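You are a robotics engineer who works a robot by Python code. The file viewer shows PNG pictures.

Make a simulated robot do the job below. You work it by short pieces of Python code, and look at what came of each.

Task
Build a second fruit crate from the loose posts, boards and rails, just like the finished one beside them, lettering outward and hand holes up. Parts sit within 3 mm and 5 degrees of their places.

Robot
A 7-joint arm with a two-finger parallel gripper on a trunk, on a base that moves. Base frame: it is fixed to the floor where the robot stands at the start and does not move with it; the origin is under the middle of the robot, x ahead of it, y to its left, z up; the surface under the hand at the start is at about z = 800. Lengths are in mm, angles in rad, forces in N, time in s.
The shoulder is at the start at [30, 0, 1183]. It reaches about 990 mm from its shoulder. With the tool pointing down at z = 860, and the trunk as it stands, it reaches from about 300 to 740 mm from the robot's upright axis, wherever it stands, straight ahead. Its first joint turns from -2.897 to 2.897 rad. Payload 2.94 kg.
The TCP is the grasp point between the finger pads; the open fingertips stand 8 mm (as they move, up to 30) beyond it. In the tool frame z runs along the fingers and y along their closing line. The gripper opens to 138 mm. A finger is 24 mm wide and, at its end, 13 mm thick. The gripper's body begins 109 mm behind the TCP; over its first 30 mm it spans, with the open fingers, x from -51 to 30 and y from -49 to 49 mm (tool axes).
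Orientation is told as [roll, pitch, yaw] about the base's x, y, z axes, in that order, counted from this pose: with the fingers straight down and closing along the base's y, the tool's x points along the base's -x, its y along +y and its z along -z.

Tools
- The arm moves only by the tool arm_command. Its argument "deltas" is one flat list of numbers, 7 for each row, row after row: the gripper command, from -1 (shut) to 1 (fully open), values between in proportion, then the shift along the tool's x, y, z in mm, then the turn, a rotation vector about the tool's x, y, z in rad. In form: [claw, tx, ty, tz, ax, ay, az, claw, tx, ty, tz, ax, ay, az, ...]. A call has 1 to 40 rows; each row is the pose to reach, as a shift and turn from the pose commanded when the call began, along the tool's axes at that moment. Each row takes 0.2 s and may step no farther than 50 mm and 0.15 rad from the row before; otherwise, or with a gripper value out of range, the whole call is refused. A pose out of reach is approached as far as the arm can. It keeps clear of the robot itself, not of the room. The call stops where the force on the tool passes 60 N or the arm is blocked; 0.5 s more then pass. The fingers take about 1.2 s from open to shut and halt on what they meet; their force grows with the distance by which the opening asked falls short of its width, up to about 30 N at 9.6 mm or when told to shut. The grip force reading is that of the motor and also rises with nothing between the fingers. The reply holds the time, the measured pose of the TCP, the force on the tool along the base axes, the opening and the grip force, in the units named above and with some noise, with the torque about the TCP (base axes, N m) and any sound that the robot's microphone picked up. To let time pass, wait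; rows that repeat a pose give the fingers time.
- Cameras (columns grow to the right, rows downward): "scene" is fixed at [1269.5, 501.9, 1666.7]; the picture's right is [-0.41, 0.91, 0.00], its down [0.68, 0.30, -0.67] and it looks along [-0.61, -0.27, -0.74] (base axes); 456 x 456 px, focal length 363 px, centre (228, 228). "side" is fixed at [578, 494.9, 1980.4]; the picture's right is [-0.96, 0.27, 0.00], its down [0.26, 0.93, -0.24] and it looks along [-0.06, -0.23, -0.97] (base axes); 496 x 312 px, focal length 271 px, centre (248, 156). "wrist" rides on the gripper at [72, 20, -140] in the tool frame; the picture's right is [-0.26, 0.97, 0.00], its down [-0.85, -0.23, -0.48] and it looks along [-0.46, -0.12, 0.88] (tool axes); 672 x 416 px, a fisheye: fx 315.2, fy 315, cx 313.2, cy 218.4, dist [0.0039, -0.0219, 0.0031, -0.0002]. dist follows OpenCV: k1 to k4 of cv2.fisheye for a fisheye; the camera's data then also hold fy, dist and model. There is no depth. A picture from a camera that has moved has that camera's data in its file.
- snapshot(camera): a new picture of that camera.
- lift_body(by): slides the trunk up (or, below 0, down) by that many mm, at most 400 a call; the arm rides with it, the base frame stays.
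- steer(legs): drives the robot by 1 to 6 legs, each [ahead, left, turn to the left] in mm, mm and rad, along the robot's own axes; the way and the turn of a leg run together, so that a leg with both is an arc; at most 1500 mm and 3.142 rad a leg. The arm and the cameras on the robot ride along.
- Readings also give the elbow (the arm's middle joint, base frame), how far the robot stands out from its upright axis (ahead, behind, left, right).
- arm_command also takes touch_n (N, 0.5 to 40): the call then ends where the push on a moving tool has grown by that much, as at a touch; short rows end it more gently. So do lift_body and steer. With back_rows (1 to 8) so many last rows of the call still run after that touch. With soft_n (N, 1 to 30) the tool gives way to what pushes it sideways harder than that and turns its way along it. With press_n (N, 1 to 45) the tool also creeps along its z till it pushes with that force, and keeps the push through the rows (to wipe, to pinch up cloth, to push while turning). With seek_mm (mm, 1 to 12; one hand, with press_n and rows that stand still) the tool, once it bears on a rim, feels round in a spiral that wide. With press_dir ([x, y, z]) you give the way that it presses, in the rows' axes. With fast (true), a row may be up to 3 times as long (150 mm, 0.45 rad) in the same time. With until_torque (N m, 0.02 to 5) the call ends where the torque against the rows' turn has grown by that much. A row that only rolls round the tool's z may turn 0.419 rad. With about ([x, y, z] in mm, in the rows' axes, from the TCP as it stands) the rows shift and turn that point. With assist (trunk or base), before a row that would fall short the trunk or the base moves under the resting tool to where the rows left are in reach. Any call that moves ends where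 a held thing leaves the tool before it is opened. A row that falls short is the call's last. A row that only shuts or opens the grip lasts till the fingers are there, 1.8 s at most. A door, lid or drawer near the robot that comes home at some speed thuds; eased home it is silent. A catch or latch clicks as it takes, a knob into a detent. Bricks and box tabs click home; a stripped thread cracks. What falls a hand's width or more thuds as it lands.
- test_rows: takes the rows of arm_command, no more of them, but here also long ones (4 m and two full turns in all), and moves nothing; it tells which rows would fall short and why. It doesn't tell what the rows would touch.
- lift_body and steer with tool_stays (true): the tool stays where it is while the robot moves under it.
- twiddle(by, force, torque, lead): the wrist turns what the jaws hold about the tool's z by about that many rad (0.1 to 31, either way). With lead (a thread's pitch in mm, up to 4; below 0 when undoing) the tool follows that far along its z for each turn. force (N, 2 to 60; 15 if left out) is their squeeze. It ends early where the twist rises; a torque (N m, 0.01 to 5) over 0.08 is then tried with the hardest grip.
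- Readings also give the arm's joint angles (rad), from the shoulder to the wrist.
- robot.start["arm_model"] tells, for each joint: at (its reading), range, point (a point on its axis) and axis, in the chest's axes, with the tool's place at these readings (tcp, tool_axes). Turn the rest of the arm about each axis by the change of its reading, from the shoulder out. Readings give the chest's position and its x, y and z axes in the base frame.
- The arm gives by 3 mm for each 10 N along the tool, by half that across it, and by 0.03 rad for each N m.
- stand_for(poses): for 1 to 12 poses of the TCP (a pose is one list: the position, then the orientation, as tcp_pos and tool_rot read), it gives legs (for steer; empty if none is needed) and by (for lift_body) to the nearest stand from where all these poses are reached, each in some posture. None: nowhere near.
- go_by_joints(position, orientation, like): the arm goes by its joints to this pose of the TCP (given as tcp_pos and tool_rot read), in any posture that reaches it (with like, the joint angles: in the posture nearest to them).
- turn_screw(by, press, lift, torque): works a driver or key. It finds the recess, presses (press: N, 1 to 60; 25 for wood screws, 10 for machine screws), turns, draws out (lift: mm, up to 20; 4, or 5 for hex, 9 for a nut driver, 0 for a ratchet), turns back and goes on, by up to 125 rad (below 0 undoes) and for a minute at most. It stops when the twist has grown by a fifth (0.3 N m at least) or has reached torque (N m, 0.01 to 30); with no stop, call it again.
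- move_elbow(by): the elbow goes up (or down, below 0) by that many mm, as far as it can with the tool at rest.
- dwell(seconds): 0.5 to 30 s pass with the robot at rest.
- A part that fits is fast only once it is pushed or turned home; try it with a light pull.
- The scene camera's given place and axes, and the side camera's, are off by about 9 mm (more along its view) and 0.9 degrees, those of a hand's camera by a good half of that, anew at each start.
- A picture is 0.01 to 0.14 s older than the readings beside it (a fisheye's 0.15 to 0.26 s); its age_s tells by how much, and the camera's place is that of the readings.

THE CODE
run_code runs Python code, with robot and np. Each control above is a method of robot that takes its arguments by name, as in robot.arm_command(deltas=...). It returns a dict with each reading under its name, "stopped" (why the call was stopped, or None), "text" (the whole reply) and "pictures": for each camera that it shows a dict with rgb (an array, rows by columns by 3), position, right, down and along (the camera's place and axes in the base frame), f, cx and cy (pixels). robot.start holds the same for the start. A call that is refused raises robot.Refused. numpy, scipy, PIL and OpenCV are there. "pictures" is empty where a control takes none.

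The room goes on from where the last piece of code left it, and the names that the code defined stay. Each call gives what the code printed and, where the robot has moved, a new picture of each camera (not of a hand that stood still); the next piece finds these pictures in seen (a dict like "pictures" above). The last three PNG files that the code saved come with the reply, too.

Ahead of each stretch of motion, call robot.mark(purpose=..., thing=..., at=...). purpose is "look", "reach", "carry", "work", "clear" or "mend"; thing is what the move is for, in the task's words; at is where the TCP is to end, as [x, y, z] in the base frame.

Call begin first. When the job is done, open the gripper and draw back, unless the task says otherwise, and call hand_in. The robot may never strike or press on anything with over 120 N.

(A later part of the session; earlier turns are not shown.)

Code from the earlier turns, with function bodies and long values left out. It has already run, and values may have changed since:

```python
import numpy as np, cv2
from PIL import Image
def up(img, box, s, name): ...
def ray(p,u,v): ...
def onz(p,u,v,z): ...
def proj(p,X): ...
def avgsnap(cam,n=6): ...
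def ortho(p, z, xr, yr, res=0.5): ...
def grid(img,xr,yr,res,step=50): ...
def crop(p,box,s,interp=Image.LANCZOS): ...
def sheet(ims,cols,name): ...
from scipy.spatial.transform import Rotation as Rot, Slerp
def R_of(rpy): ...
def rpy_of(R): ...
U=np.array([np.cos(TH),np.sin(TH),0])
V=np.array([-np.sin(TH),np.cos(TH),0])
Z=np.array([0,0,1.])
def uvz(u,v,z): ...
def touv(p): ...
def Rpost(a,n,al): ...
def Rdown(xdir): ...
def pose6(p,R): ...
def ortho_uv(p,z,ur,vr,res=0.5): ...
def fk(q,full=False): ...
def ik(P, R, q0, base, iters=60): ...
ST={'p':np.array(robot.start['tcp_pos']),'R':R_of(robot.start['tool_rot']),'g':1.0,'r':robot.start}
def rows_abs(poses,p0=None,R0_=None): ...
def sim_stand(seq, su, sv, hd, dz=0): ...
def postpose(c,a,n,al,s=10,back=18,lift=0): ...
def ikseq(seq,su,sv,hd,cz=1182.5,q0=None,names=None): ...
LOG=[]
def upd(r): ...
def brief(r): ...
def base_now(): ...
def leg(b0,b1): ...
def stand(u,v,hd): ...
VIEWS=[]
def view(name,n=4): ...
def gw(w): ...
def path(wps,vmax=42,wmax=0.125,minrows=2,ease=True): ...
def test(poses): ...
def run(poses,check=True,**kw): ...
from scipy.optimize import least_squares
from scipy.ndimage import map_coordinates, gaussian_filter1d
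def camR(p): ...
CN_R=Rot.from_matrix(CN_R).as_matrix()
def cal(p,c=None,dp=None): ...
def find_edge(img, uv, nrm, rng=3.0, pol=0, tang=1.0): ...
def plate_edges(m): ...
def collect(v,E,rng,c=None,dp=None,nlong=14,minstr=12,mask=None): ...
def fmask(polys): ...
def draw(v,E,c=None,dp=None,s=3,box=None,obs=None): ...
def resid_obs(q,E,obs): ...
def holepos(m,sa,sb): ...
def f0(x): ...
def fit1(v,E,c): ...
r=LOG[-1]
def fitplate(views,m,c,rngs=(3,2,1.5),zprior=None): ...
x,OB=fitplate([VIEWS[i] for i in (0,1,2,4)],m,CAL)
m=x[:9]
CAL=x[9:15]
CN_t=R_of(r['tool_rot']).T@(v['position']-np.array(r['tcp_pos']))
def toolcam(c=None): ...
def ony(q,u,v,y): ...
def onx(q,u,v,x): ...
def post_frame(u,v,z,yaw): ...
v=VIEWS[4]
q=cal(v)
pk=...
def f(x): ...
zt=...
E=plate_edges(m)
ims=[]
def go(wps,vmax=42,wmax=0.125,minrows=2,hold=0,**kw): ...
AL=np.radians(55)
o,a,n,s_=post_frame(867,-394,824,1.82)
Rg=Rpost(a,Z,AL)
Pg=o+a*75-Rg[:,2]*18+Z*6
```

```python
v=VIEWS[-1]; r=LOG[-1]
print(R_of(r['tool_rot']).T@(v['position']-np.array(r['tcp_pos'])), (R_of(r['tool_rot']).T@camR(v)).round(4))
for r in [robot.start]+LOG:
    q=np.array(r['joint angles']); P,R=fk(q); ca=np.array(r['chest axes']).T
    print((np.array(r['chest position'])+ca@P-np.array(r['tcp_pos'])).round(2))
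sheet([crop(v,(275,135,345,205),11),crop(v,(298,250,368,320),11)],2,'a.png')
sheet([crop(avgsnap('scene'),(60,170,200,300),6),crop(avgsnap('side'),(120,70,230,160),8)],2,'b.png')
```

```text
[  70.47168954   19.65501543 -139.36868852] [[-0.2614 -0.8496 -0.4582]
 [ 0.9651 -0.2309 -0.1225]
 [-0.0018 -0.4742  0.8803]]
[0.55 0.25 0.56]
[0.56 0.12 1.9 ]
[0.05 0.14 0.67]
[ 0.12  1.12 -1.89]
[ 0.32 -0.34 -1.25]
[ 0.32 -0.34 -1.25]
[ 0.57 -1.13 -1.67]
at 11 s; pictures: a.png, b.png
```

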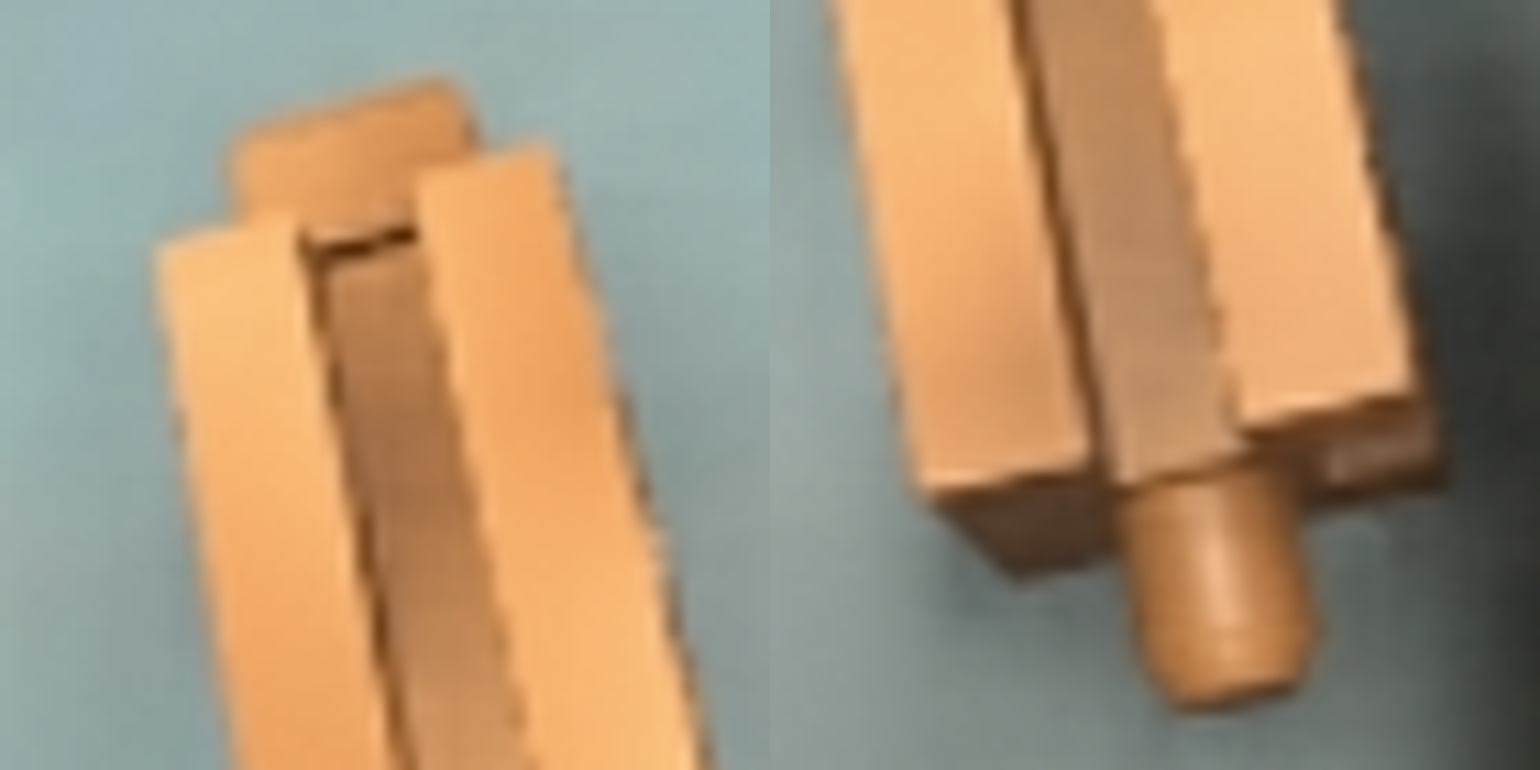

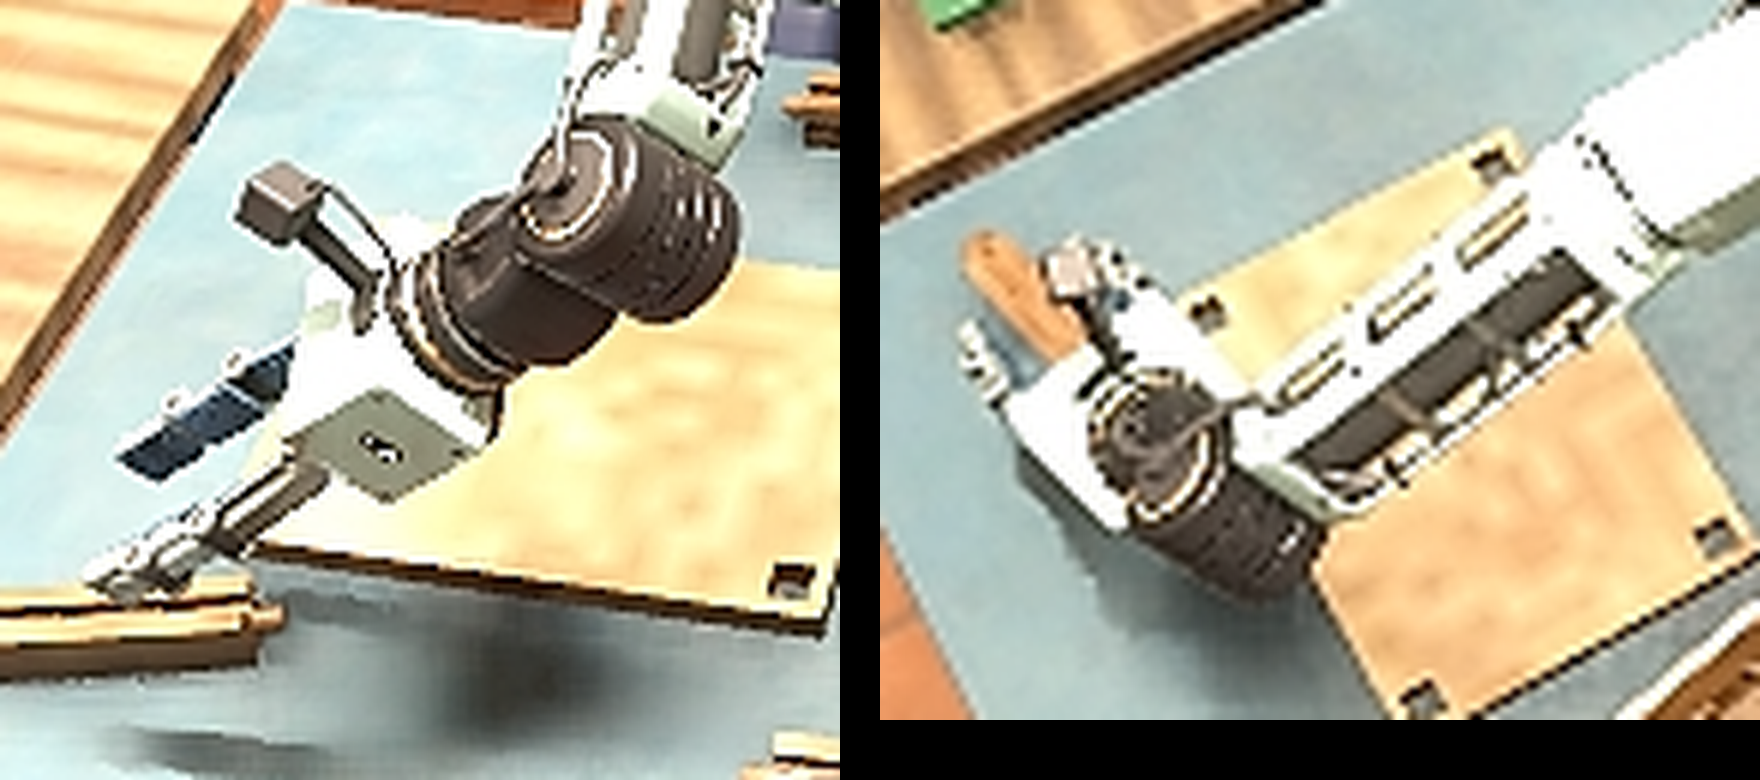

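```python
for v,r in zip(VIEWS,[robot.start,LOG[0],LOG[1],LOG[2],LOG[4],LOG[5]]):
    v['tp']=np.array(r['tcp_pos']); v['tR']=R_of(r['tool_rot']); v['given']={k:np.array(v[k]) for k in ['position','right','down','along']}
CN_t=np.array([72,20,-140.])
def setsrc(v,src):
    if src=='given': v.update(v['given'])
    else:
        R=v['tR']@CN_R; v['position']=v['tp']+v['tR']@CN_t; v['right'],v['down'],v['along']=R[:,0],R[:,1],R[:,2]
M56=fmask([[(348,156),(385,156),(420,175),(462,225),(495,416),(415,416),(400,300),(385,295),(348,190)],[(250,188),(268,232),(240,330),(216,416),(140,416),(150,285),(186,225),(222,192)]])
VIEWS[5]['mask']=M56; VIEWS[5]['sp']=0.2
# generic box-model edge fitting
def seg_hits(o,X,boxes,eps=0.15):
    # o, X (N,3) in local frame ; boxes list of (lo,hi)
    hit=np.zeros(len(X),bool); d=X-o; d=np.where(np.abs(d)<1e-9,1e-9,d)
    for lo,hi in boxes:
        t0=(np.array(lo)+eps-o)/d; t1=(np.array(hi)-eps-o)/d
        tn=np.minimum(t0,t1).max(1); tf=np.maximum(t0,t1).min(1)
        hit|=(tn<tf)&(tn<1)&(tf>0)
    return hit
def post_local(D):
    # local axes: (a,n,s)
    L,w,g,d,t,tl=D[:6]; h=w/2; gh=g/2; f=h-d
    poly=[(-h,-h),(h,-h),(h,-gh),(f,-gh),(f,gh),(h,gh),(h,h),(gh,h),(gh,f),(-gh,f),(-gh,h),(-h,h)]
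    E=[]
    for i,(n,s) in enumerate(poly):
        n2,s2=poly[(i+1)%12]
        E.append(((0,n,s),(L,n,s)))
        E.append(((L,n,s),(L,n2,s2)))
        if i not in (3,8): E.append(((0,n,s),(0,n2,s2)))
    k=t/2; ch=2.0
    sq=[(-1,-1),(1,-1),(1,1),(-1,1)]
    for i,(n,s) in enumerate(sq):
        n2,s2=sq[(i+1)%4]
        E.append(((0,n*k,s*k),(-tl+ch,n*k,s*k)))
        E.append(((-tl,n*(k-1),s*(k-1)),(-tl,n2*(k-1),s2*(k-1))))
    B=[((0,-h,-h),(L,f,f)),((0,-h,-h),(L,h,-gh)),((0,-h,-h),(L,-gh,h)),((0,gh,gh),(L,h,h)),((-tl+ch,-k,-k),(1,k,k)),((-tl,-k+1,-k+1),(1,k-1,k-1)),((L-1,-6,-6),(L+15,6,6))]
    return np.array(E,float),B
def collect2(v,q,o,R,E,B,rng=2.,step=5.,minstr=14,sep=2.2,extra_mask=None,occl=None):
    img=v['rgb'].astype(float); oc=R.T@(q['position']-o); S=[]
    dense=[]
    for k,(p0,p1) in enumerate(E):
        uv=proj(q,o+np.array([p0,p1])@R.T); ln=np.linalg.norm(uv[1]-uv[0])
        ts=np.linspace(0,1,max(3,int(ln*1.5))); X=p0+(p1-p0)*ts[:,None]; vis=~seg_hits(oc,X,B)
        dense.append(proj(q,o+X[vis]@R.T))
        if ln<4: continue
        nn=max(1,int((ln-3)/step)); ts=(np.arange(nn)+0.5)/nn*(1-3/ln)+1.5/ln
        X=p0+(p1-p0)*ts[:,None]; vis=~seg_hits(oc,X,B)
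        if occl is not None: vis&=~occl(q['position'],o+X@R.T)
        S+=[(k,t) for t in ts[vis]]
    obs=[]
    for k,t in S:
        p0,p1=E[k]; X=o+R@(p0+(p1-p0)*t); uv=proj(q,X)
        if not(4<uv[0]<img.shape[1]-5 and 4<uv[1]<img.shape[0]-5): continue
        if any(mk is not None and mk[int(uv[1]),int(uv[0])] for mk in (v.get('mask'),extra_mask)): continue
        oth=[d for j,d in enumerate(dense) if j!=k and len(d)]
        if oth and np.linalg.norm(np.vstack(oth)-uv,axis=1).min()<sep: continue
        tg=proj(q,X+R@(p1-p0)*1e-3)-uv; tg/=np.linalg.norm(tg); n=np.array([-tg[1],tg[0]])
        e=find_edge(img,uv,n,rng)
        if e is None or e[1]<minstr: continue
        # orient normal from bright to dark for the bloom bias
        c=uv+n*e[0]; lum=[map_coordinates(img.mean(2),[[c[1]+sg*1.5*n[1]],[c[0]+sg*1.5*n[0]]],order=1)[0] for sg in (-1,1)]
        sg=1 if lum[0]>lum[1] else -1
        obs.append((k,t,c,n*sg,min(1,abs(lum[0]-lum[1])/80)))
    return obs
def resid2(q,o,R,E,obs,bias=0.3):
    if not obs: return np.zeros(0)
    k=np.array([b[0] for b in obs]); t=np.array([b[1] for b in obs])[:,None]
    X=o+(E[k,0]+(E[k,1]-E[k,0])*t)@R.T
    return ((proj(q,X)-np.array([b[2] for b in obs]))*np.array([b[3] for b in obs])).sum(1)+bias*np.array([b[4] for b in obs])
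def draw2(v,q,items,box,s,obs=()):
    im=np.array(crop(v,box,s,Image.BICUBIC)); b=np.array(box[:2])
    for o,R,E,B in items:
        oc=R.T@(q['position']-o)
        for p0,p1 in E:
            X=p0+(p1-p0)*np.linspace(0,1,40)[:,None]; vis=~seg_hits(oc,X,B); pts=((proj(q,o+X@R.T)-b+0.5)*s-0.5)*16
            for i in range(39):
                if vis[i] and vis[i+1] and np.abs(pts[i:i+2]).max()<1e6: cv2.line(im,tuple(pts[i].astype(int).tolist()),tuple(pts[i+1].astype(int).tolist()),(0,0,255),1,cv2.LINE_AA,4)
    for ob in obs: cv2.circle(im,tuple(((ob[2]-b+0.5)*s-0.5).round().astype(int).tolist()),2,(255,0,0),-1)
    return Image.fromarray(im)
def lying(u,v,zt,yaw,w):
    o,a,n,s=post_frame(u,v,zt+w/2,yaw); return o,np.stack([a,n,s],1)
for src in ('given','tcp'):
    print('=====',src)
    for v in VIEWS: setsrc(v,src); v['sp']=0.8
    x,OB=fitplate([VIEWS[i] for i in (0,1,2,4,5)],m,CAL,rngs=(5,3,2,1.5))
```

```text
===== given
n 332 rms px 0.1149943323884545
plate [ 679.267 -170.631  812.836    0.015  186.453  266.785   21.823  223.486  303.747] 
 sd [1.114 0.933 2.658 0.004 0.587 0.828 0.193 0.732 0.962]
cal [ 4.7409 -3.76   15.6921 -0.      0.003   0.0014] 
 sd [0.9616 0.9218 2.3714 0.0008 0.0017 0.0039] bias 0.48
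[[-0.0918 -0.3496 -0.1754 -0.0005 -0.0002  0.0007]
 [ 0.1152  0.3802 -0.4619  0.0006 -0.0001 -0.0001]
 [ 0.5043  0.8329  0.6434  0.0005 -0.0005  0.0008]
 [-0.8178 -0.3207  0.0912 -0.0007  0.     -0.0004]
 [ 0.1238 -0.3265 -0.0205 -0.0001 -0.0003 -0.0012]]
===== tcp
n 332 rms px 0.1151627764214359
plate [ 678.409 -168.515  819.044    0.018  185.693  265.742   21.71   222.613  302.584] 
 sd [0.978 0.865 2.478 0.004 0.589 0.831 0.191 0.736 0.967]
cal [ 4.8341 -2.7441 11.423   0.      0.0046 -0.0015] 
 sd [0.9033 0.9038 2.1317 0.0008 0.0016 0.0038] bias 0.47
[[ 0.1637  0.0428  0.4498  0.0005 -0.0006 -0.0009]
 [-0.1114 -0.0411 -0.0493 -0.0002 -0.0004  0.0001]
 [-0.1926  0.2917 -0.325  -0.0002 -0.      0.0005]
 [-0.1738 -0.2623 -0.2919 -0.0004 -0.0002  0.0014]
 [ 0.3327 -0.0265  0.243  -0.0001 -0.0002 -0.0008]]
at 11 s; pictures: none, as the robot has not moved
```

```python
for v in VIEWS: setsrc(v,'tcp')
for i,sp in enumerate([0.3,0.6,0.8,1.5,0.3,0.3]): VIEWS[i]['sp']=sp
m=x[:9].copy(); CAL=x[9:15].copy()
q=toolcam(); print('cam',q['position'].round(1))
print('w64 L tip',ony(q,241.7,196,-32).round(1),ony(q,256,232,-32).round(1),'pad end',ony(q,223,226,-32).round(1),ony(q,243,266,-32).round(1),'R tip',onx(q,359.5,165,12).round(1),'L tip',onx(q,241.7,196,12).round(1))
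print('w138 R tip',ony(q,441,163,69).round(1),ony(q,443.5,205,69).round(1),'L',ony(q,172,229,-69).round(1),ony(q,190,263,-69).round(1))
def bundle(views,m,c,posts,D,zt,rngs=(3,2,1.5),useposts=None,verbose=True):
    # posts: dict name->(u,v,yaw); views[i]['posts']=names seen
    n=len(views); names=list(posts); npo=len(names)
    x=np.r_[m,c,0.45,zt,D,np.ravel([posts[k] for k in names]),np.zeros(6*n)]; i0=23+3*npo
    sp=np.array([v.get('sp',0.3) for v in views])[:,None]
    for rng in rngs:
        E=plate_edges(x[:9]); OB=[collect(v,E,rng,x[9:15],x[i0+6*i:i0+6+6*i],mask=v.get('mask')) if v.get('plate',True) else [] for i,v in enumerate(views)]
        PE,PB=post_local(x[17:23]); PO={}
        for i,v in enumerate(views):
            q=cal(v,x[9:15],x[i0+6*i:i0+6+6*i])
            for nm in v.get('posts',[]):
                j=23+3*names.index(nm); o,R=lying(x[j],x[j+1],x[16],x[j+2],x[18]); PO[i,nm]=collect2(v,q,o,R,PE,PB,rng)
        def f(x):
            E=plate_edges(x[:9]); r=[]; PE,_=post_local(x[17:23])
            for i,v in enumerate(views):
                q=cal(v,x[9:15],x[i0+6*i:i0+6+6*i]); r.append((resid_obs(q,E,OB[i])+x[15])/0.2)
                for nm in v.get('posts',[]):
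                    j=23+3*names.index(nm); o,R=lying(x[j],x[j+1],x[16],x[j+2],x[18]); r.append(resid2(q,o,R,PE,PO[i,nm],0.15)/0.3)
            d=x[i0:].reshape(-1,6); ct=CN_t+CN_R@x[9:12]
            return np.r_[np.concatenate(r),(ct[0]-67.6)/1.0,(ct[1]-23.6)/0.5,x[11]/10,x[12:15]/0.008,(x[15]-.4)/0.3,(x[17:23]-D)/3,(d[:,:3]/sp).ravel(),(d[:,3:]/(0.0005+sp*0.001)).ravel()]
        s=least_squares(f,x,loss='soft_l1',x_scale='jac'); x=s.x
    sd=np.sqrt(np.diag(np.linalg.inv(s.jac.T@s.jac)))
    if verbose:
        print('plate',x[:9].round(3),'\n sd',sd[:9].round(3)); print('cal',x[9:15].round(4),'\n sd',sd[9:15].round(4),'bias',x[15].round(2),'cam',(CN_t+CN_R@x[9:12]).round(2))
        print('zt',x[16].round(2),sd[16].round(2),'D',x[17:23].round(2),sd[17:23].round(2)); print({k:x[23+3*j:26+3*j].round(3) for j,k in enumerate(names)}); print(x[i0:].reshape(-1,6).round(4))
    return x,{k:x[23+3*j:26+3*j] for j,k in enumerate(names)},PO,x[i0:].reshape(-1,6)
q=cal(VIEWS[4]); zt=804
def f(x):
    o,a,n,s=post_frame(*x[:4]); return np.concatenate([proj(q,o+a*k[0]*x[4]+n*k[1]*x[5]/2+s*k[2]*x[5]/2)-uv for k,uv in pk]+[[(x[2]-x[5]/2-zt)*3]])
s=least_squares(f,[875,-400,825,1.8,120,32]); print(s.x)
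D=np.array([s.x[4],s.x[5],10,8,20,14]); POSTS={'p2':s.x[[0,1,3]]}
PE,PB=post_local(D)
sheet([draw2(VIEWS[4],cal(VIEWS[4]),[(*lying(*POSTS['p2'][:2],zt,POSTS['p2'][2],D[1]),PE,PB)],(100,95,210,225),7),draw2(VIEWS[5],cal(VIEWS[5]),[(*lying(*POSTS['p2'][:2],zt,POSTS['p2'][2],D[1]),PE,PB)],(270,135,380,320),5)],2,'a.png')
```

```text
cam [  67.8   23.9 -128.6]
w64 L tip [ 10.  -32.   27.7] [-13.8 -32.   27.5] pad end [ 12.7 -32.  -10.3] [-11.2 -32.   -8.8] R tip [12.  33.9 23.7] L tip [ 12.  -30.1  22.4]
w138 R tip [13.4 69.  -1. ] [-9.1 69.   0.7] L [ 10.5 -69.    6.7] [-12.4 -69.    6.7]
[ 865.70480229 -392.70250669  819.33291334    1.8259541   118.57575155   30.66582667]
at 11 s; pictures: a.png
```

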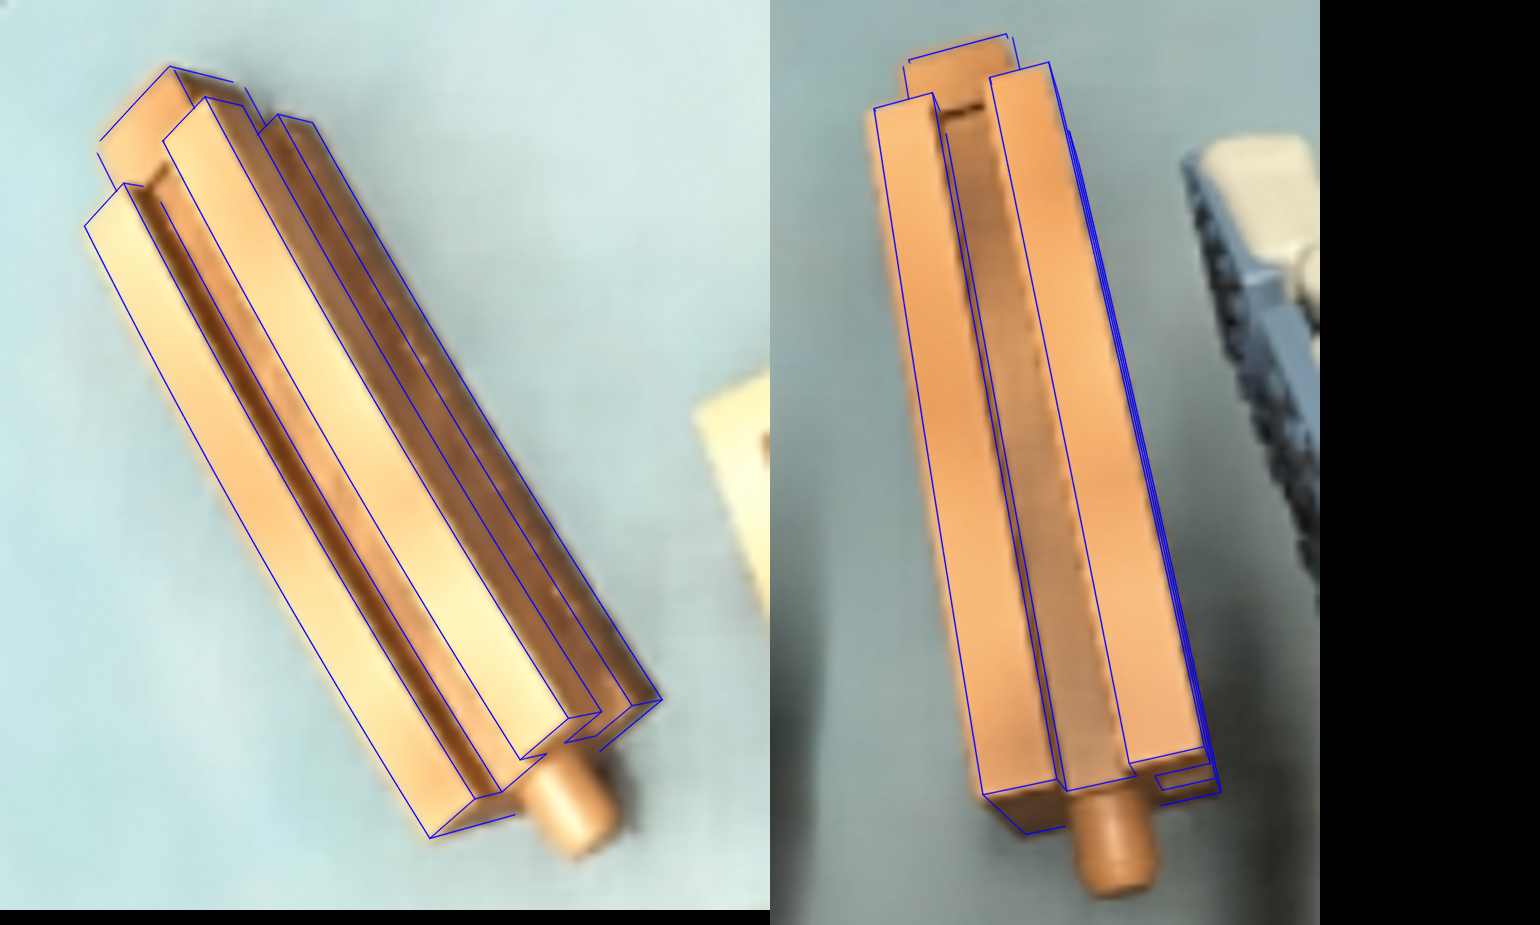

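```python
q=cal(VIEWS[1])
c1=[onz(q,*uv,835) for uv in [(384,24),(386,44),(467,13),(470,31)]]
print([touv(c).round(1) for c in c1])
def fit_lying(views,init,zt,rngs=(4,3,2,1.5)):
    x=np.array(init,float); PE,PB=post_local(D)
    for rng in rngs:
        OB=[collect2(v,cal(v),*lying(x[0],x[1],zt,x[2],D[1]),PE,PB,rng) for v in views]
        s=least_squares(lambda x:np.concatenate([resid2(cal(v),*lying(x[0],x[1],zt,x[2],D[1]),PE,ob,0.15) for v,ob in zip(views,OB)]),x,loss='soft_l1',f_scale=0.3,x_scale='jac'); x=s.x
    print('lying',x.round(3),'n',len(s.fun),'rms',np.sqrt(np.mean(s.fun**2)).round(2)); return x,OB
POSTS['p1']=np.array([433,8,-1.56])
sheet([draw2(VIEWS[1],cal(VIEWS[1]),[(*lying(*POSTS['p1'][:2],zt,POSTS['p1'][2],D[1]),PE,PB)],(365,0,485,60),7),draw2(VIEWS[4],cal(VIEWS[4]),[(*lying(*POSTS['p1'][:2],zt,POSTS['p1'][2],D[1]),PE,PB)],(525,205,615,335),7)],2,'a.png')
```

```text
[array([ 423.8, -111.2,  835. ]), array([ 451.8, -115.3,  835. ]), array([420.3,  16.3, 835. ]), array([447.8,  14.7, 835. ])]
at 11 s; pictures: a.png
```

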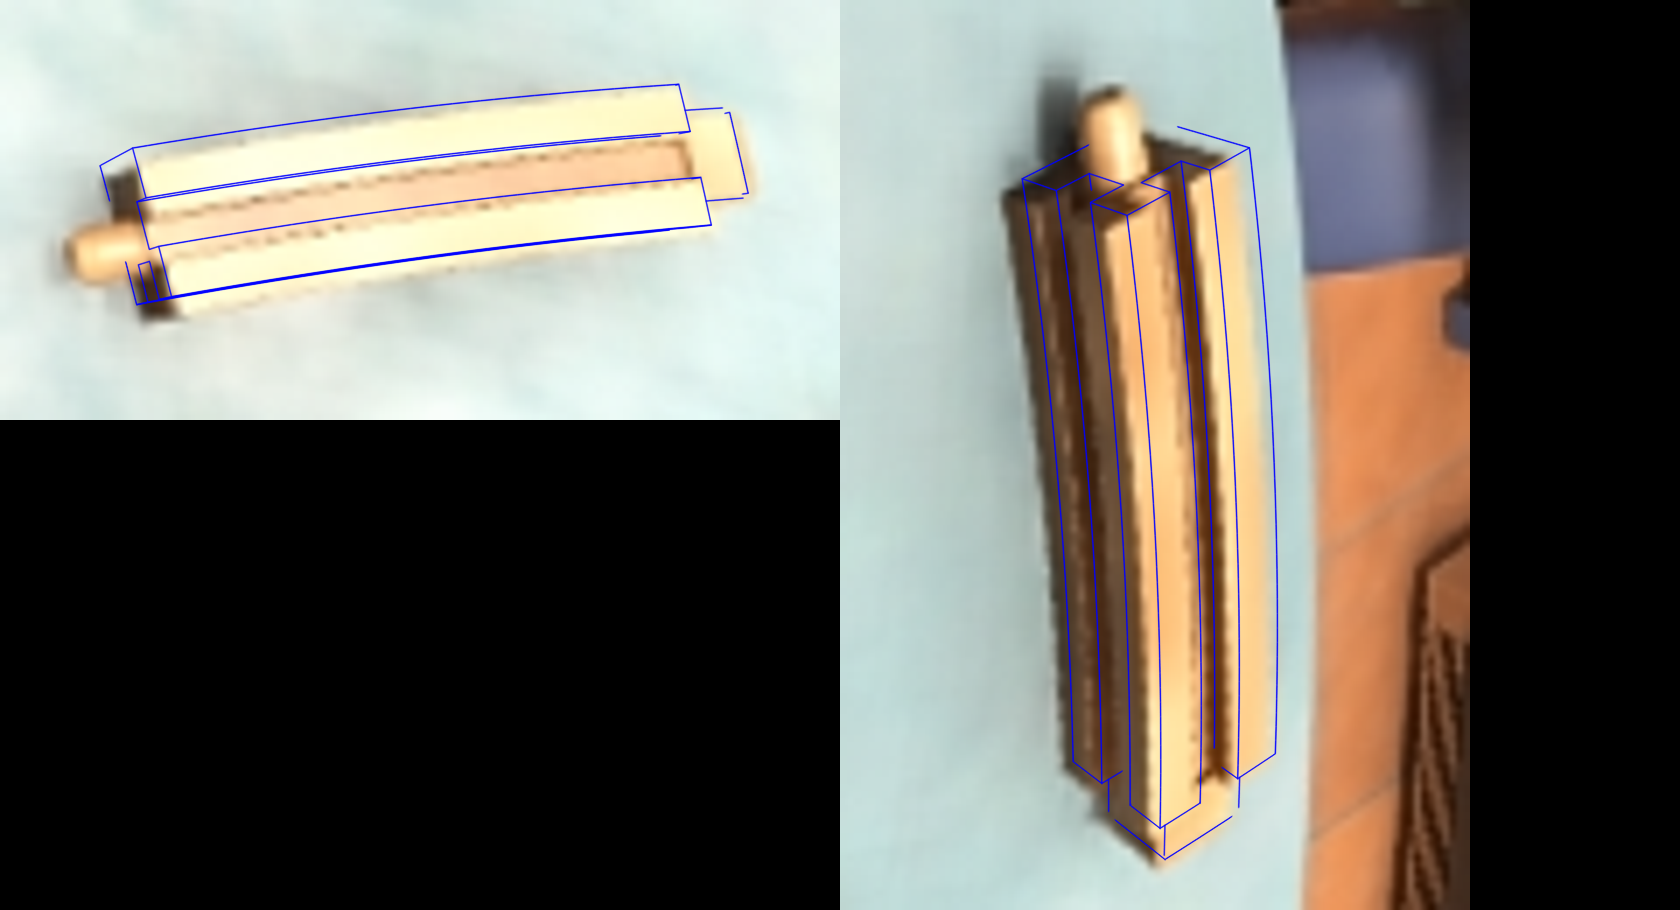

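```python
POSTS['p1']=np.array([434.5,10,-1.543])
POSTS['p1'],_=fit_lying([VIEWS[1],VIEWS[4]],POSTS['p1'],zt,rngs=(2,1.5))
for i in (0,1,2,4): VIEWS[i]['posts']=['p1','p2']
VIEWS[5]['posts']=['p2']
BV=[VIEWS[i] for i in (0,1,2,4,5)]
x,POSTS,PO,DP=bundle(BV,m,CAL,POSTS,D,zt,rngs=(2,1.5,1.5))
m=x[:9].copy(); CAL=x[9:15].copy(); zt=x[16]; D=x[17:23].copy(); PE,PB=post_local(D)
sheet([draw2(BV[3],cal(BV[3],None,DP[3]),[(*lying(*POSTS['p2'][:2],zt,POSTS['p2'][2],D[1]),PE,PB)],(100,95,210,225),7,PO[3,'p2']),draw2(BV[4],cal(BV[4],None,DP[4]),[(*lying(*POSTS['p2'][:2],zt,POSTS['p2'][2],D[1]),PE,PB)],(270,135,380,320),5,PO[4,'p2'])],2,'a.png')
```

```text
lying [434.917   8.392  -1.537] n 144 rms 0.48
plate [ 678.482 -168.88   818.781    0.02   185.615  265.365   21.794  222.327  302.086] 
 sd [0.47  0.462 1.093 0.002 0.264 0.355 0.168 0.34  0.426]
cal [ 4.6457 -2.7342 12.1902  0.0001  0.0049 -0.003 ] 
 sd [0.3631 0.4631 1.0177 0.001  0.0008 0.002 ] bias 0.51 cam [  67.51   23.59 -127.98]
zt 801.66 1.16 D [119.22  31.65   9.44   8.02  19.14  15.76] [0.32 0.06 0.08 0.18 0.89 0.44]
{'p2': array([ 867.302, -393.077,    1.832]), 'p1': array([434.06 ,   8.047,  -1.536])}
[[ 0.1111  0.0216 -0.0104  0.0003 -0.002  -0.001 ]
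 [-0.3244 -0.2633  0.1663 -0.0003 -0.001   0.001 ]
 [-0.2447  0.1258 -0.4327 -0.0003 -0.0002  0.0004]
 [-0.158  -0.0586  0.0087 -0.0016 -0.0004  0.0013]
 [ 0.158   0.0816  0.0152 -0.0002 -0.0001 -0.0013]]
at 11 s; pictures: a.png
```

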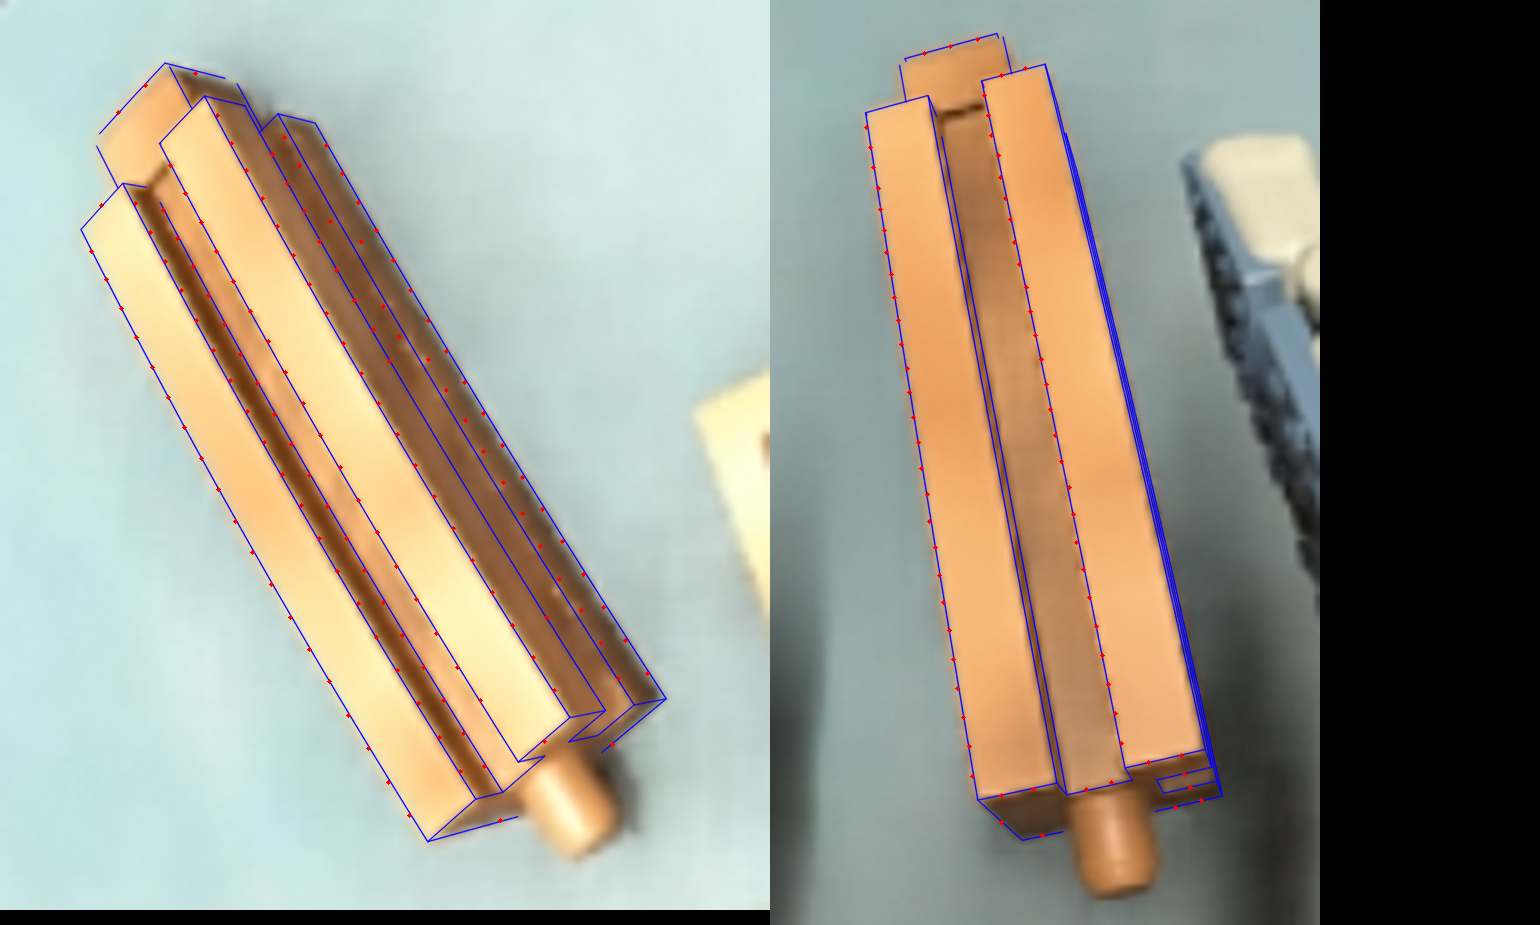

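```python
def view(name,n=4,**kw):
    p=avgsnap('wrist',n); p['name']=name; p['width']=ST['r']['width']; p['tp']=ST['p'].copy(); p['tR']=ST['R'].copy()
    p['given']={k:np.array(p[k]) for k in ['position','right','down','along']}; setsrc(p,'tcp'); p.update(kw); VIEWS.append(p); return p
def grasp_pose(name,al,sl=80,h=31):
    o,R=lying(*POSTS[name][:2],zt,POSTS[name][2],D[1]); a=R[:,0]
    P=o+a*sl; P[2]=zt+h; return P,Rpost(a,Z,al),o,R
Pg,Rg,o2,R2=grasp_pose('p2',AL); print(touv(Pg))
robot.mark(purpose='reach',thing='post at the far right',at=[float(t) for t in Pg])
ps=path([(Pg+Z*25,Rg,gw(56)),(Pg,Rg,gw(56))],vmax=25)
ps+=[(Pg,Rg,gw(56)),(Pg,Rg,-1),(Pg,Rg,-1)]
run(ps)
v=view('grip2')
```

```text
[ 846.62997346 -315.79335781  832.65635242]
t 13.3 stop None uv [ 846.8 -316.5  830.9] rot [-0.001, 0.959, 2.079] F [0.2, 0.4, 0.4] T [-0.02, -0.02, 0.03] w 31.9 ff 30.3 q [0.0, 1.265, -0.052, 0.784, -1.045, 1.068, -1.311] chest [  78.5  -91.  1041.3]
  > mean force: [-0.07, -0.08, 0.22]
   err [ 0.17 -0.67 -1.76] [ 0.0011 -0.      0.0033] rows 9
at 13 s; pictures: scene, wrist, side
```

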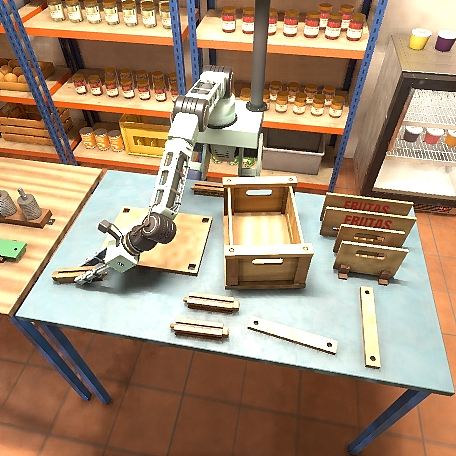

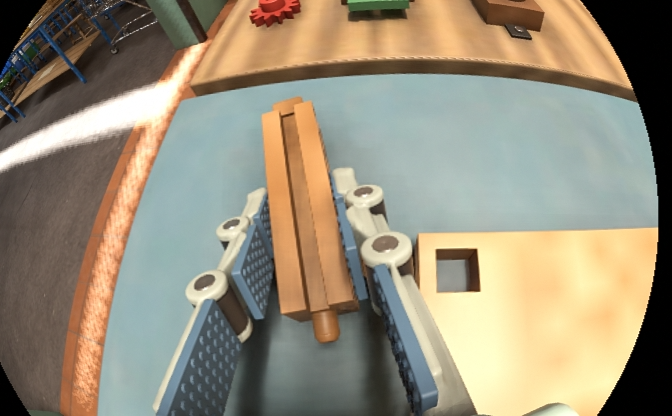

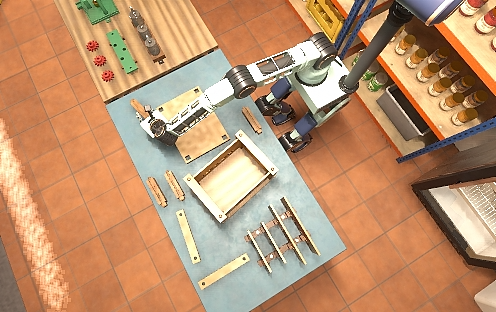

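```python
M32=fmask([[(266,185),(270,260),(278,290),(256,330),(215,416),(150,416),(182,280),(214,222),(245,188)],[(330,166),(356,165),(388,190),(415,245),(418,290),(480,416),(405,416),(372,300),(358,300),(345,240),(330,195)]])
v=VIEWS[-1]; v['mask']=M32
def fit_inhand(v,o0,R0_,E,B,rngs=(3,2,1.5),prior=(1.5,0.01),**kw):
    # o0,R0_ : object pose in tool frame
    q=cal(v); x=np.zeros(6)
    def pose(x): 
        o=o0+x[:3]; R=R0_@Rot.from_rotvec(x[3:]).as_matrix(); return v['tp']+v['tR']@o,v['tR']@R
    for rng in rngs:
        ob=collect2(v,q,*pose(x),E,B,rng,**kw)
        s=least_squares(lambda x:np.r_[resid2(q,*pose(x),E,ob,0.15)/0.3,x[:3]/prior[0],x[3:]/prior[1]],x,loss='soft_l1',x_scale='jac'); x=s.x
    sd=np.sqrt(np.diag(np.linalg.inv(s.jac.T@s.jac)))
    print('inhand d',x.round(4),'sd',sd.round(4),'n',len(ob),'rms',(np.sqrt(np.mean(s.fun[:len(ob)]**2))*.3).round(2))
    return o0+x[:3],R0_@Rot.from_rotvec(x[3:]).as_matrix(),ob
o0=v['tR'].T@(o2-v['tp']); Rr0=v['tR'].T@R2
print(o0.round(2))
Ho,HR,ob=fit_inhand(v,o0,Rr0,PE,PB); print(Ho.round(2),HR.round(4))
sheet([draw2(v,cal(v),[(v['tp']+v['tR']@Ho,v['tR']@HR,PE,PB)],(235,85,385,350),4,ob),draw(v,plate_edges(m),s=6,box=(400,215,520,320))],2,'a.png')
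def plate_axes(m):
    eu=np.cos(m[3])*U+np.sin(m[3])*V; return eu,np.cross(Z,eu)
def place_pose(sa,sb,h,Ho,HR,lift=0):
    Rw=np.stack([Z,h,np.cross(h,Z)],1); Rt=Rw@HR.T
    return holepos(m,sa,sb)+Z*lift-Rt@Ho,Rt
eu,ev=plate_axes(m)
Pp,Rp=place_pose(1,1,-ev,Ho,HR,lift=16+10); print(touv(Pp),touv(Rp[:,2]))
Rmid=Slerp([0,1],Rot.from_matrix([ST['R'],Rp]))
wps=[(ST['p']+Z*35-U*5,ST['R'],-1),(uvz(795,-230,935),Rmid(0.4).as_matrix(),-1),(Pp+Z*25-V*25,Rmid(0.92).as_matrix(),-1),(Pp,Rp,-1)]
ps=path(wps); print(len(ps),test(ps))
for P,R,g in ps[::2]: print(touv(P).round(),touv(P+R@(Ho-HR[:,0]*16)).round())
```

```text
[34.57  0.26 72.63]
inhand d [-2.1174  1.087   0.8795 -0.0214 -0.007   0.0085] sd [0.0987 0.0795 0.1308 0.0043 0.0007 0.0021] n 170 rms 0.28
[32.45  1.35 73.51] [[-0.5673  0.8233  0.0202]
 [ 0.0036 -0.022   0.9998]
 [-0.8235 -0.5672 -0.0095]]
[770.26148681 -49.38261951 923.72552322] [-0.00164496  0.56729455 -0.82351332]
16 every row is in reach
[ 845. -317.  849.] [ 868. -409.  833.]
[ 831. -307.  892.] [ 852. -395.  862.]
[ 812. -271.  921.] [ 829. -351.  870.]
[ 795. -230.  935.] [ 808. -297.  867.]
[ 784. -190.  941.] [ 793. -239.  859.]
[ 776. -144.  946.] [ 781. -173.  855.]
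[772. -96. 948.] [ 773. -104.  853.]
[770. -56. 933.] [769. -45. 837.]
at 13 s; pictures: scene, wrist, side, a.png
```

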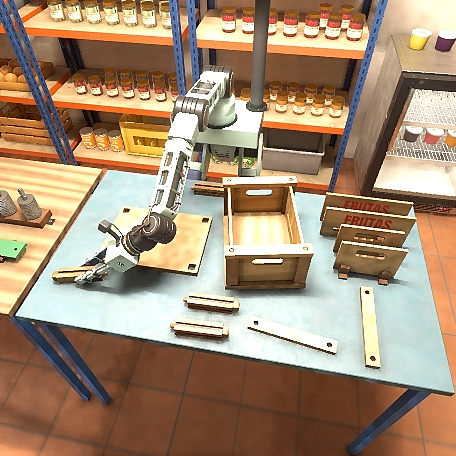

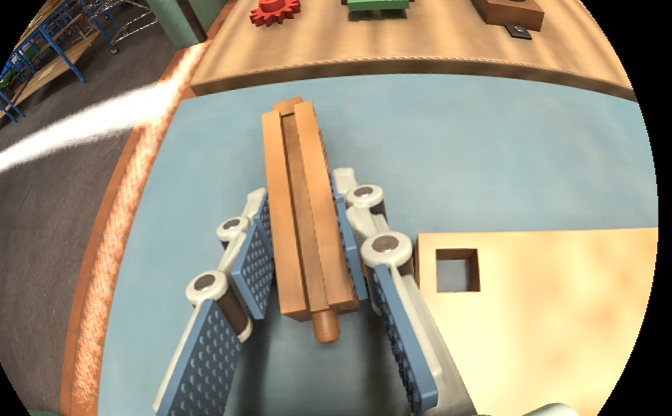

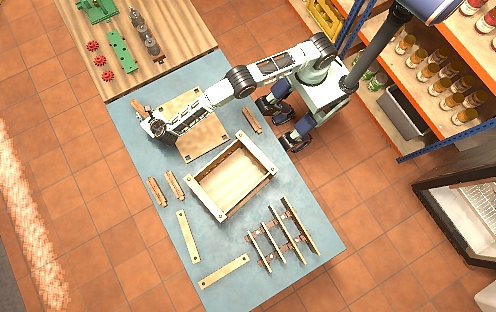

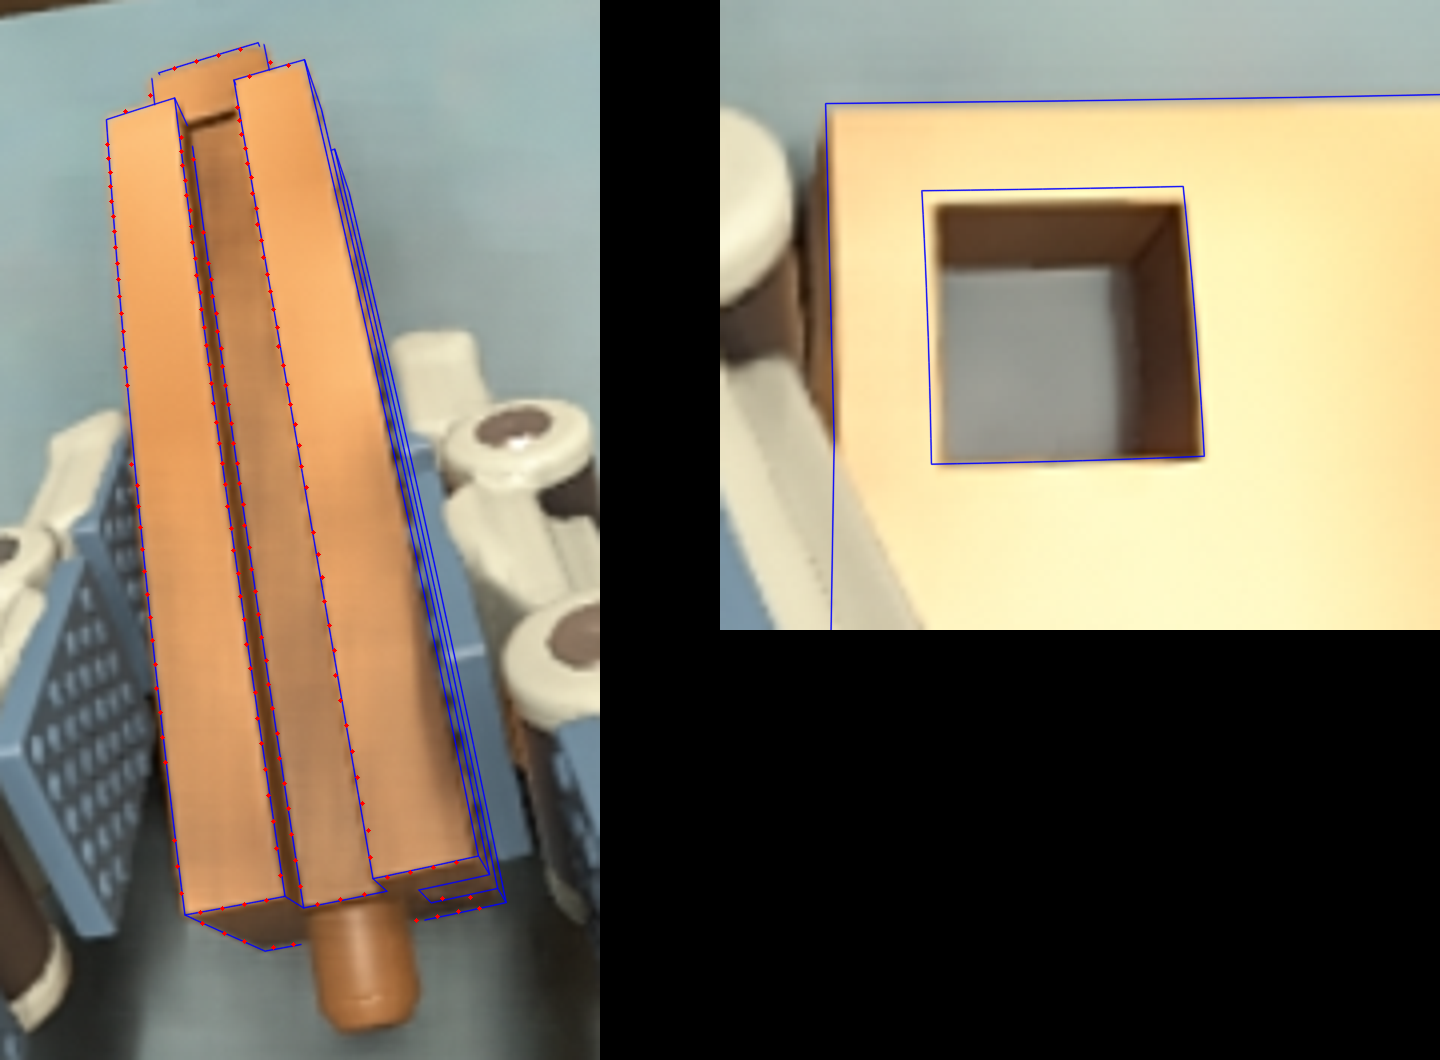

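```python
def bundle(views,m,c,posts,D,zt,rngs=(3,2,1.5),verbose=True,extra=None):
    n=len(views); names=list(posts); npo=len(names)
    x=np.r_[m,c,0.45,zt,D,np.ravel([posts[k] for k in names]),np.zeros(7*n)]; i0=23+3*npo
    sp=np.array([v.get('sp',0.3) for v in views])[:,None]
    for rng in rngs:
        E=plate_edges(x[:9]); OB=[collect(v,E,rng,x[9:15],x[i0+7*i:i0+6+7*i],mask=v.get('mask')) if v.get('plate',True) else [] for i,v in enumerate(views)]
        PE,PB=post_local(x[17:23]); PO={}
        for i,v in enumerate(views):
            q=cal(v,x[9:15],x[i0+7*i:i0+6+7*i])
            for nm in v.get('posts',[]):
                j=23+3*names.index(nm); o,R=lying(x[j],x[j+1],x[16],x[j+2],x[18]); PO[i,nm]=collect2(v,q,o,R,PE,PB,rng,step=7)
        def f(x):
            E=plate_edges(x[:9]); r=[]; PE,_=post_local(x[17:23])
            for i,v in enumerate(views):
                q=cal(v,x[9:15],x[i0+7*i:i0+6+7*i]); r.append((resid_obs(q,E,OB[i])+x[15]+x[i0+7*i+6])/0.2)
                for nm in v.get('posts',[]):
                    j=23+3*names.index(nm); o,R=lying(x[j],x[j+1],x[16],x[j+2],x[18]); r.append(resid2(q,o,R,PE,PO[i,nm],0.15)/0.4)
            d=x[i0:].reshape(-1,7); ct=CN_t+CN_R@x[9:12]
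            return np.r_[np.concatenate(r),(ct[0]-67.6)/1.0,(ct[1]-23.6)/0.5,x[11]/10,x[12:15]/0.008,(x[15]-.3)/0.3,(x[17:23]-D)/3,(d[:,:3]/sp).ravel(),(d[:,3:6]/(0.0005+sp*0.001)).ravel(),d[:,6]/0.15]
        s=least_squares(f,x,loss='soft_l1',x_scale='jac'); x=s.x
    sd=np.sqrt(np.diag(np.linalg.inv(s.jac.T@s.jac)))
    if verbose:
        print('plate',x[:9].round(3),'\n sd',sd[:9].round(3)); print('cal',x[9:15].round(4),'\n sd',sd[9:15].round(4),'bias',x[15].round(2),'cam',(CN_t+CN_R@x[9:12]).round(2))
        print('zt',x[16].round(2),sd[16].round(2),'D',x[17:23].round(2),sd[17:23].round(2)); print({k:x[23+3*j:26+3*j].round(3) for j,k in enumerate(names)}); print(x[i0:].reshape(-1,7).round(4))
    return x,{k:x[23+3*j:26+3*j] for j,k in enumerate(names)},PO,x[i0:].reshape(-1,7)[:,:6]
v=VIEWS[-1]; v['posts']=['p2b']; v['sp']=0.3; POSTS['p2b']=POSTS['p2']+np.array([-0.8,0,0.003])
BV=[VIEWS[i] for i in (0,1,2,4,5,6)]
x,POSTS2,PO,DP=bundle(BV,m,CAL,POSTS,D,zt,rngs=(3,2,1.5,1.5))
mm=x[:9]; cc=x[9:15]; PE2,PB2=post_local(x[17:23])
sheet([draw2(v,cal(v,cc,DP[5]),[(*lying(*POSTS2['p2b'][:2],x[16],POSTS2['p2b'][2],x[18]),PE2,PB2)],(250,90,330,150),9,PO[5,'p2b']),draw(v,plate_edges(mm),cc,DP[5],s=6,box=(400,215,520,320))],2,'a.png')
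```

```text
plate [ 679.095 -169.493  817.018    0.015  185.798  265.709   21.56   222.857  302.759] 
 sd [0.505 0.517 1.306 0.002 0.302 0.414 0.189 0.391 0.497]
cal [ 4.5905 -3.5927 13.319   0.0005  0.0037  0.0005] 
 sd [0.405  0.536  1.0097 0.0011 0.0009 0.0021] bias 0.41 cam [  67.73   23.6  -126.57]
zt 799.64 1.38 D [119.56  31.73   9.56   8.8   18.6   15.97] [0.35 0.08 0.06 0.24 1.07 0.58]
{'p2': array([ 867.342, -394.928,    1.827]), 'p1': array([435.036,   8.84 ,  -1.54 ]), 'p2b': array([ 867.399, -394.773,    1.836])}
[[ 0.0476  0.0464  0.1453  0.0007 -0.0023 -0.0011  0.08  ]
 [-0.1733 -0.2062  0.1813 -0.0003 -0.0018  0.0003  0.0565]
 [-0.1593  0.3983 -0.5568 -0.0004 -0.      0.0001 -0.0842]
 [-0.0791 -0.1383 -0.1725 -0.001  -0.0004  0.0007  0.0332]
 [-0.0647 -0.0086 -0.4485  0.0001  0.0008 -0.0023 -0.1226]
 [ 0.1831  0.0908  1.0782 -0.0005 -0.001   0.001   0.0394]]
at 13 s; pictures: a.png
```

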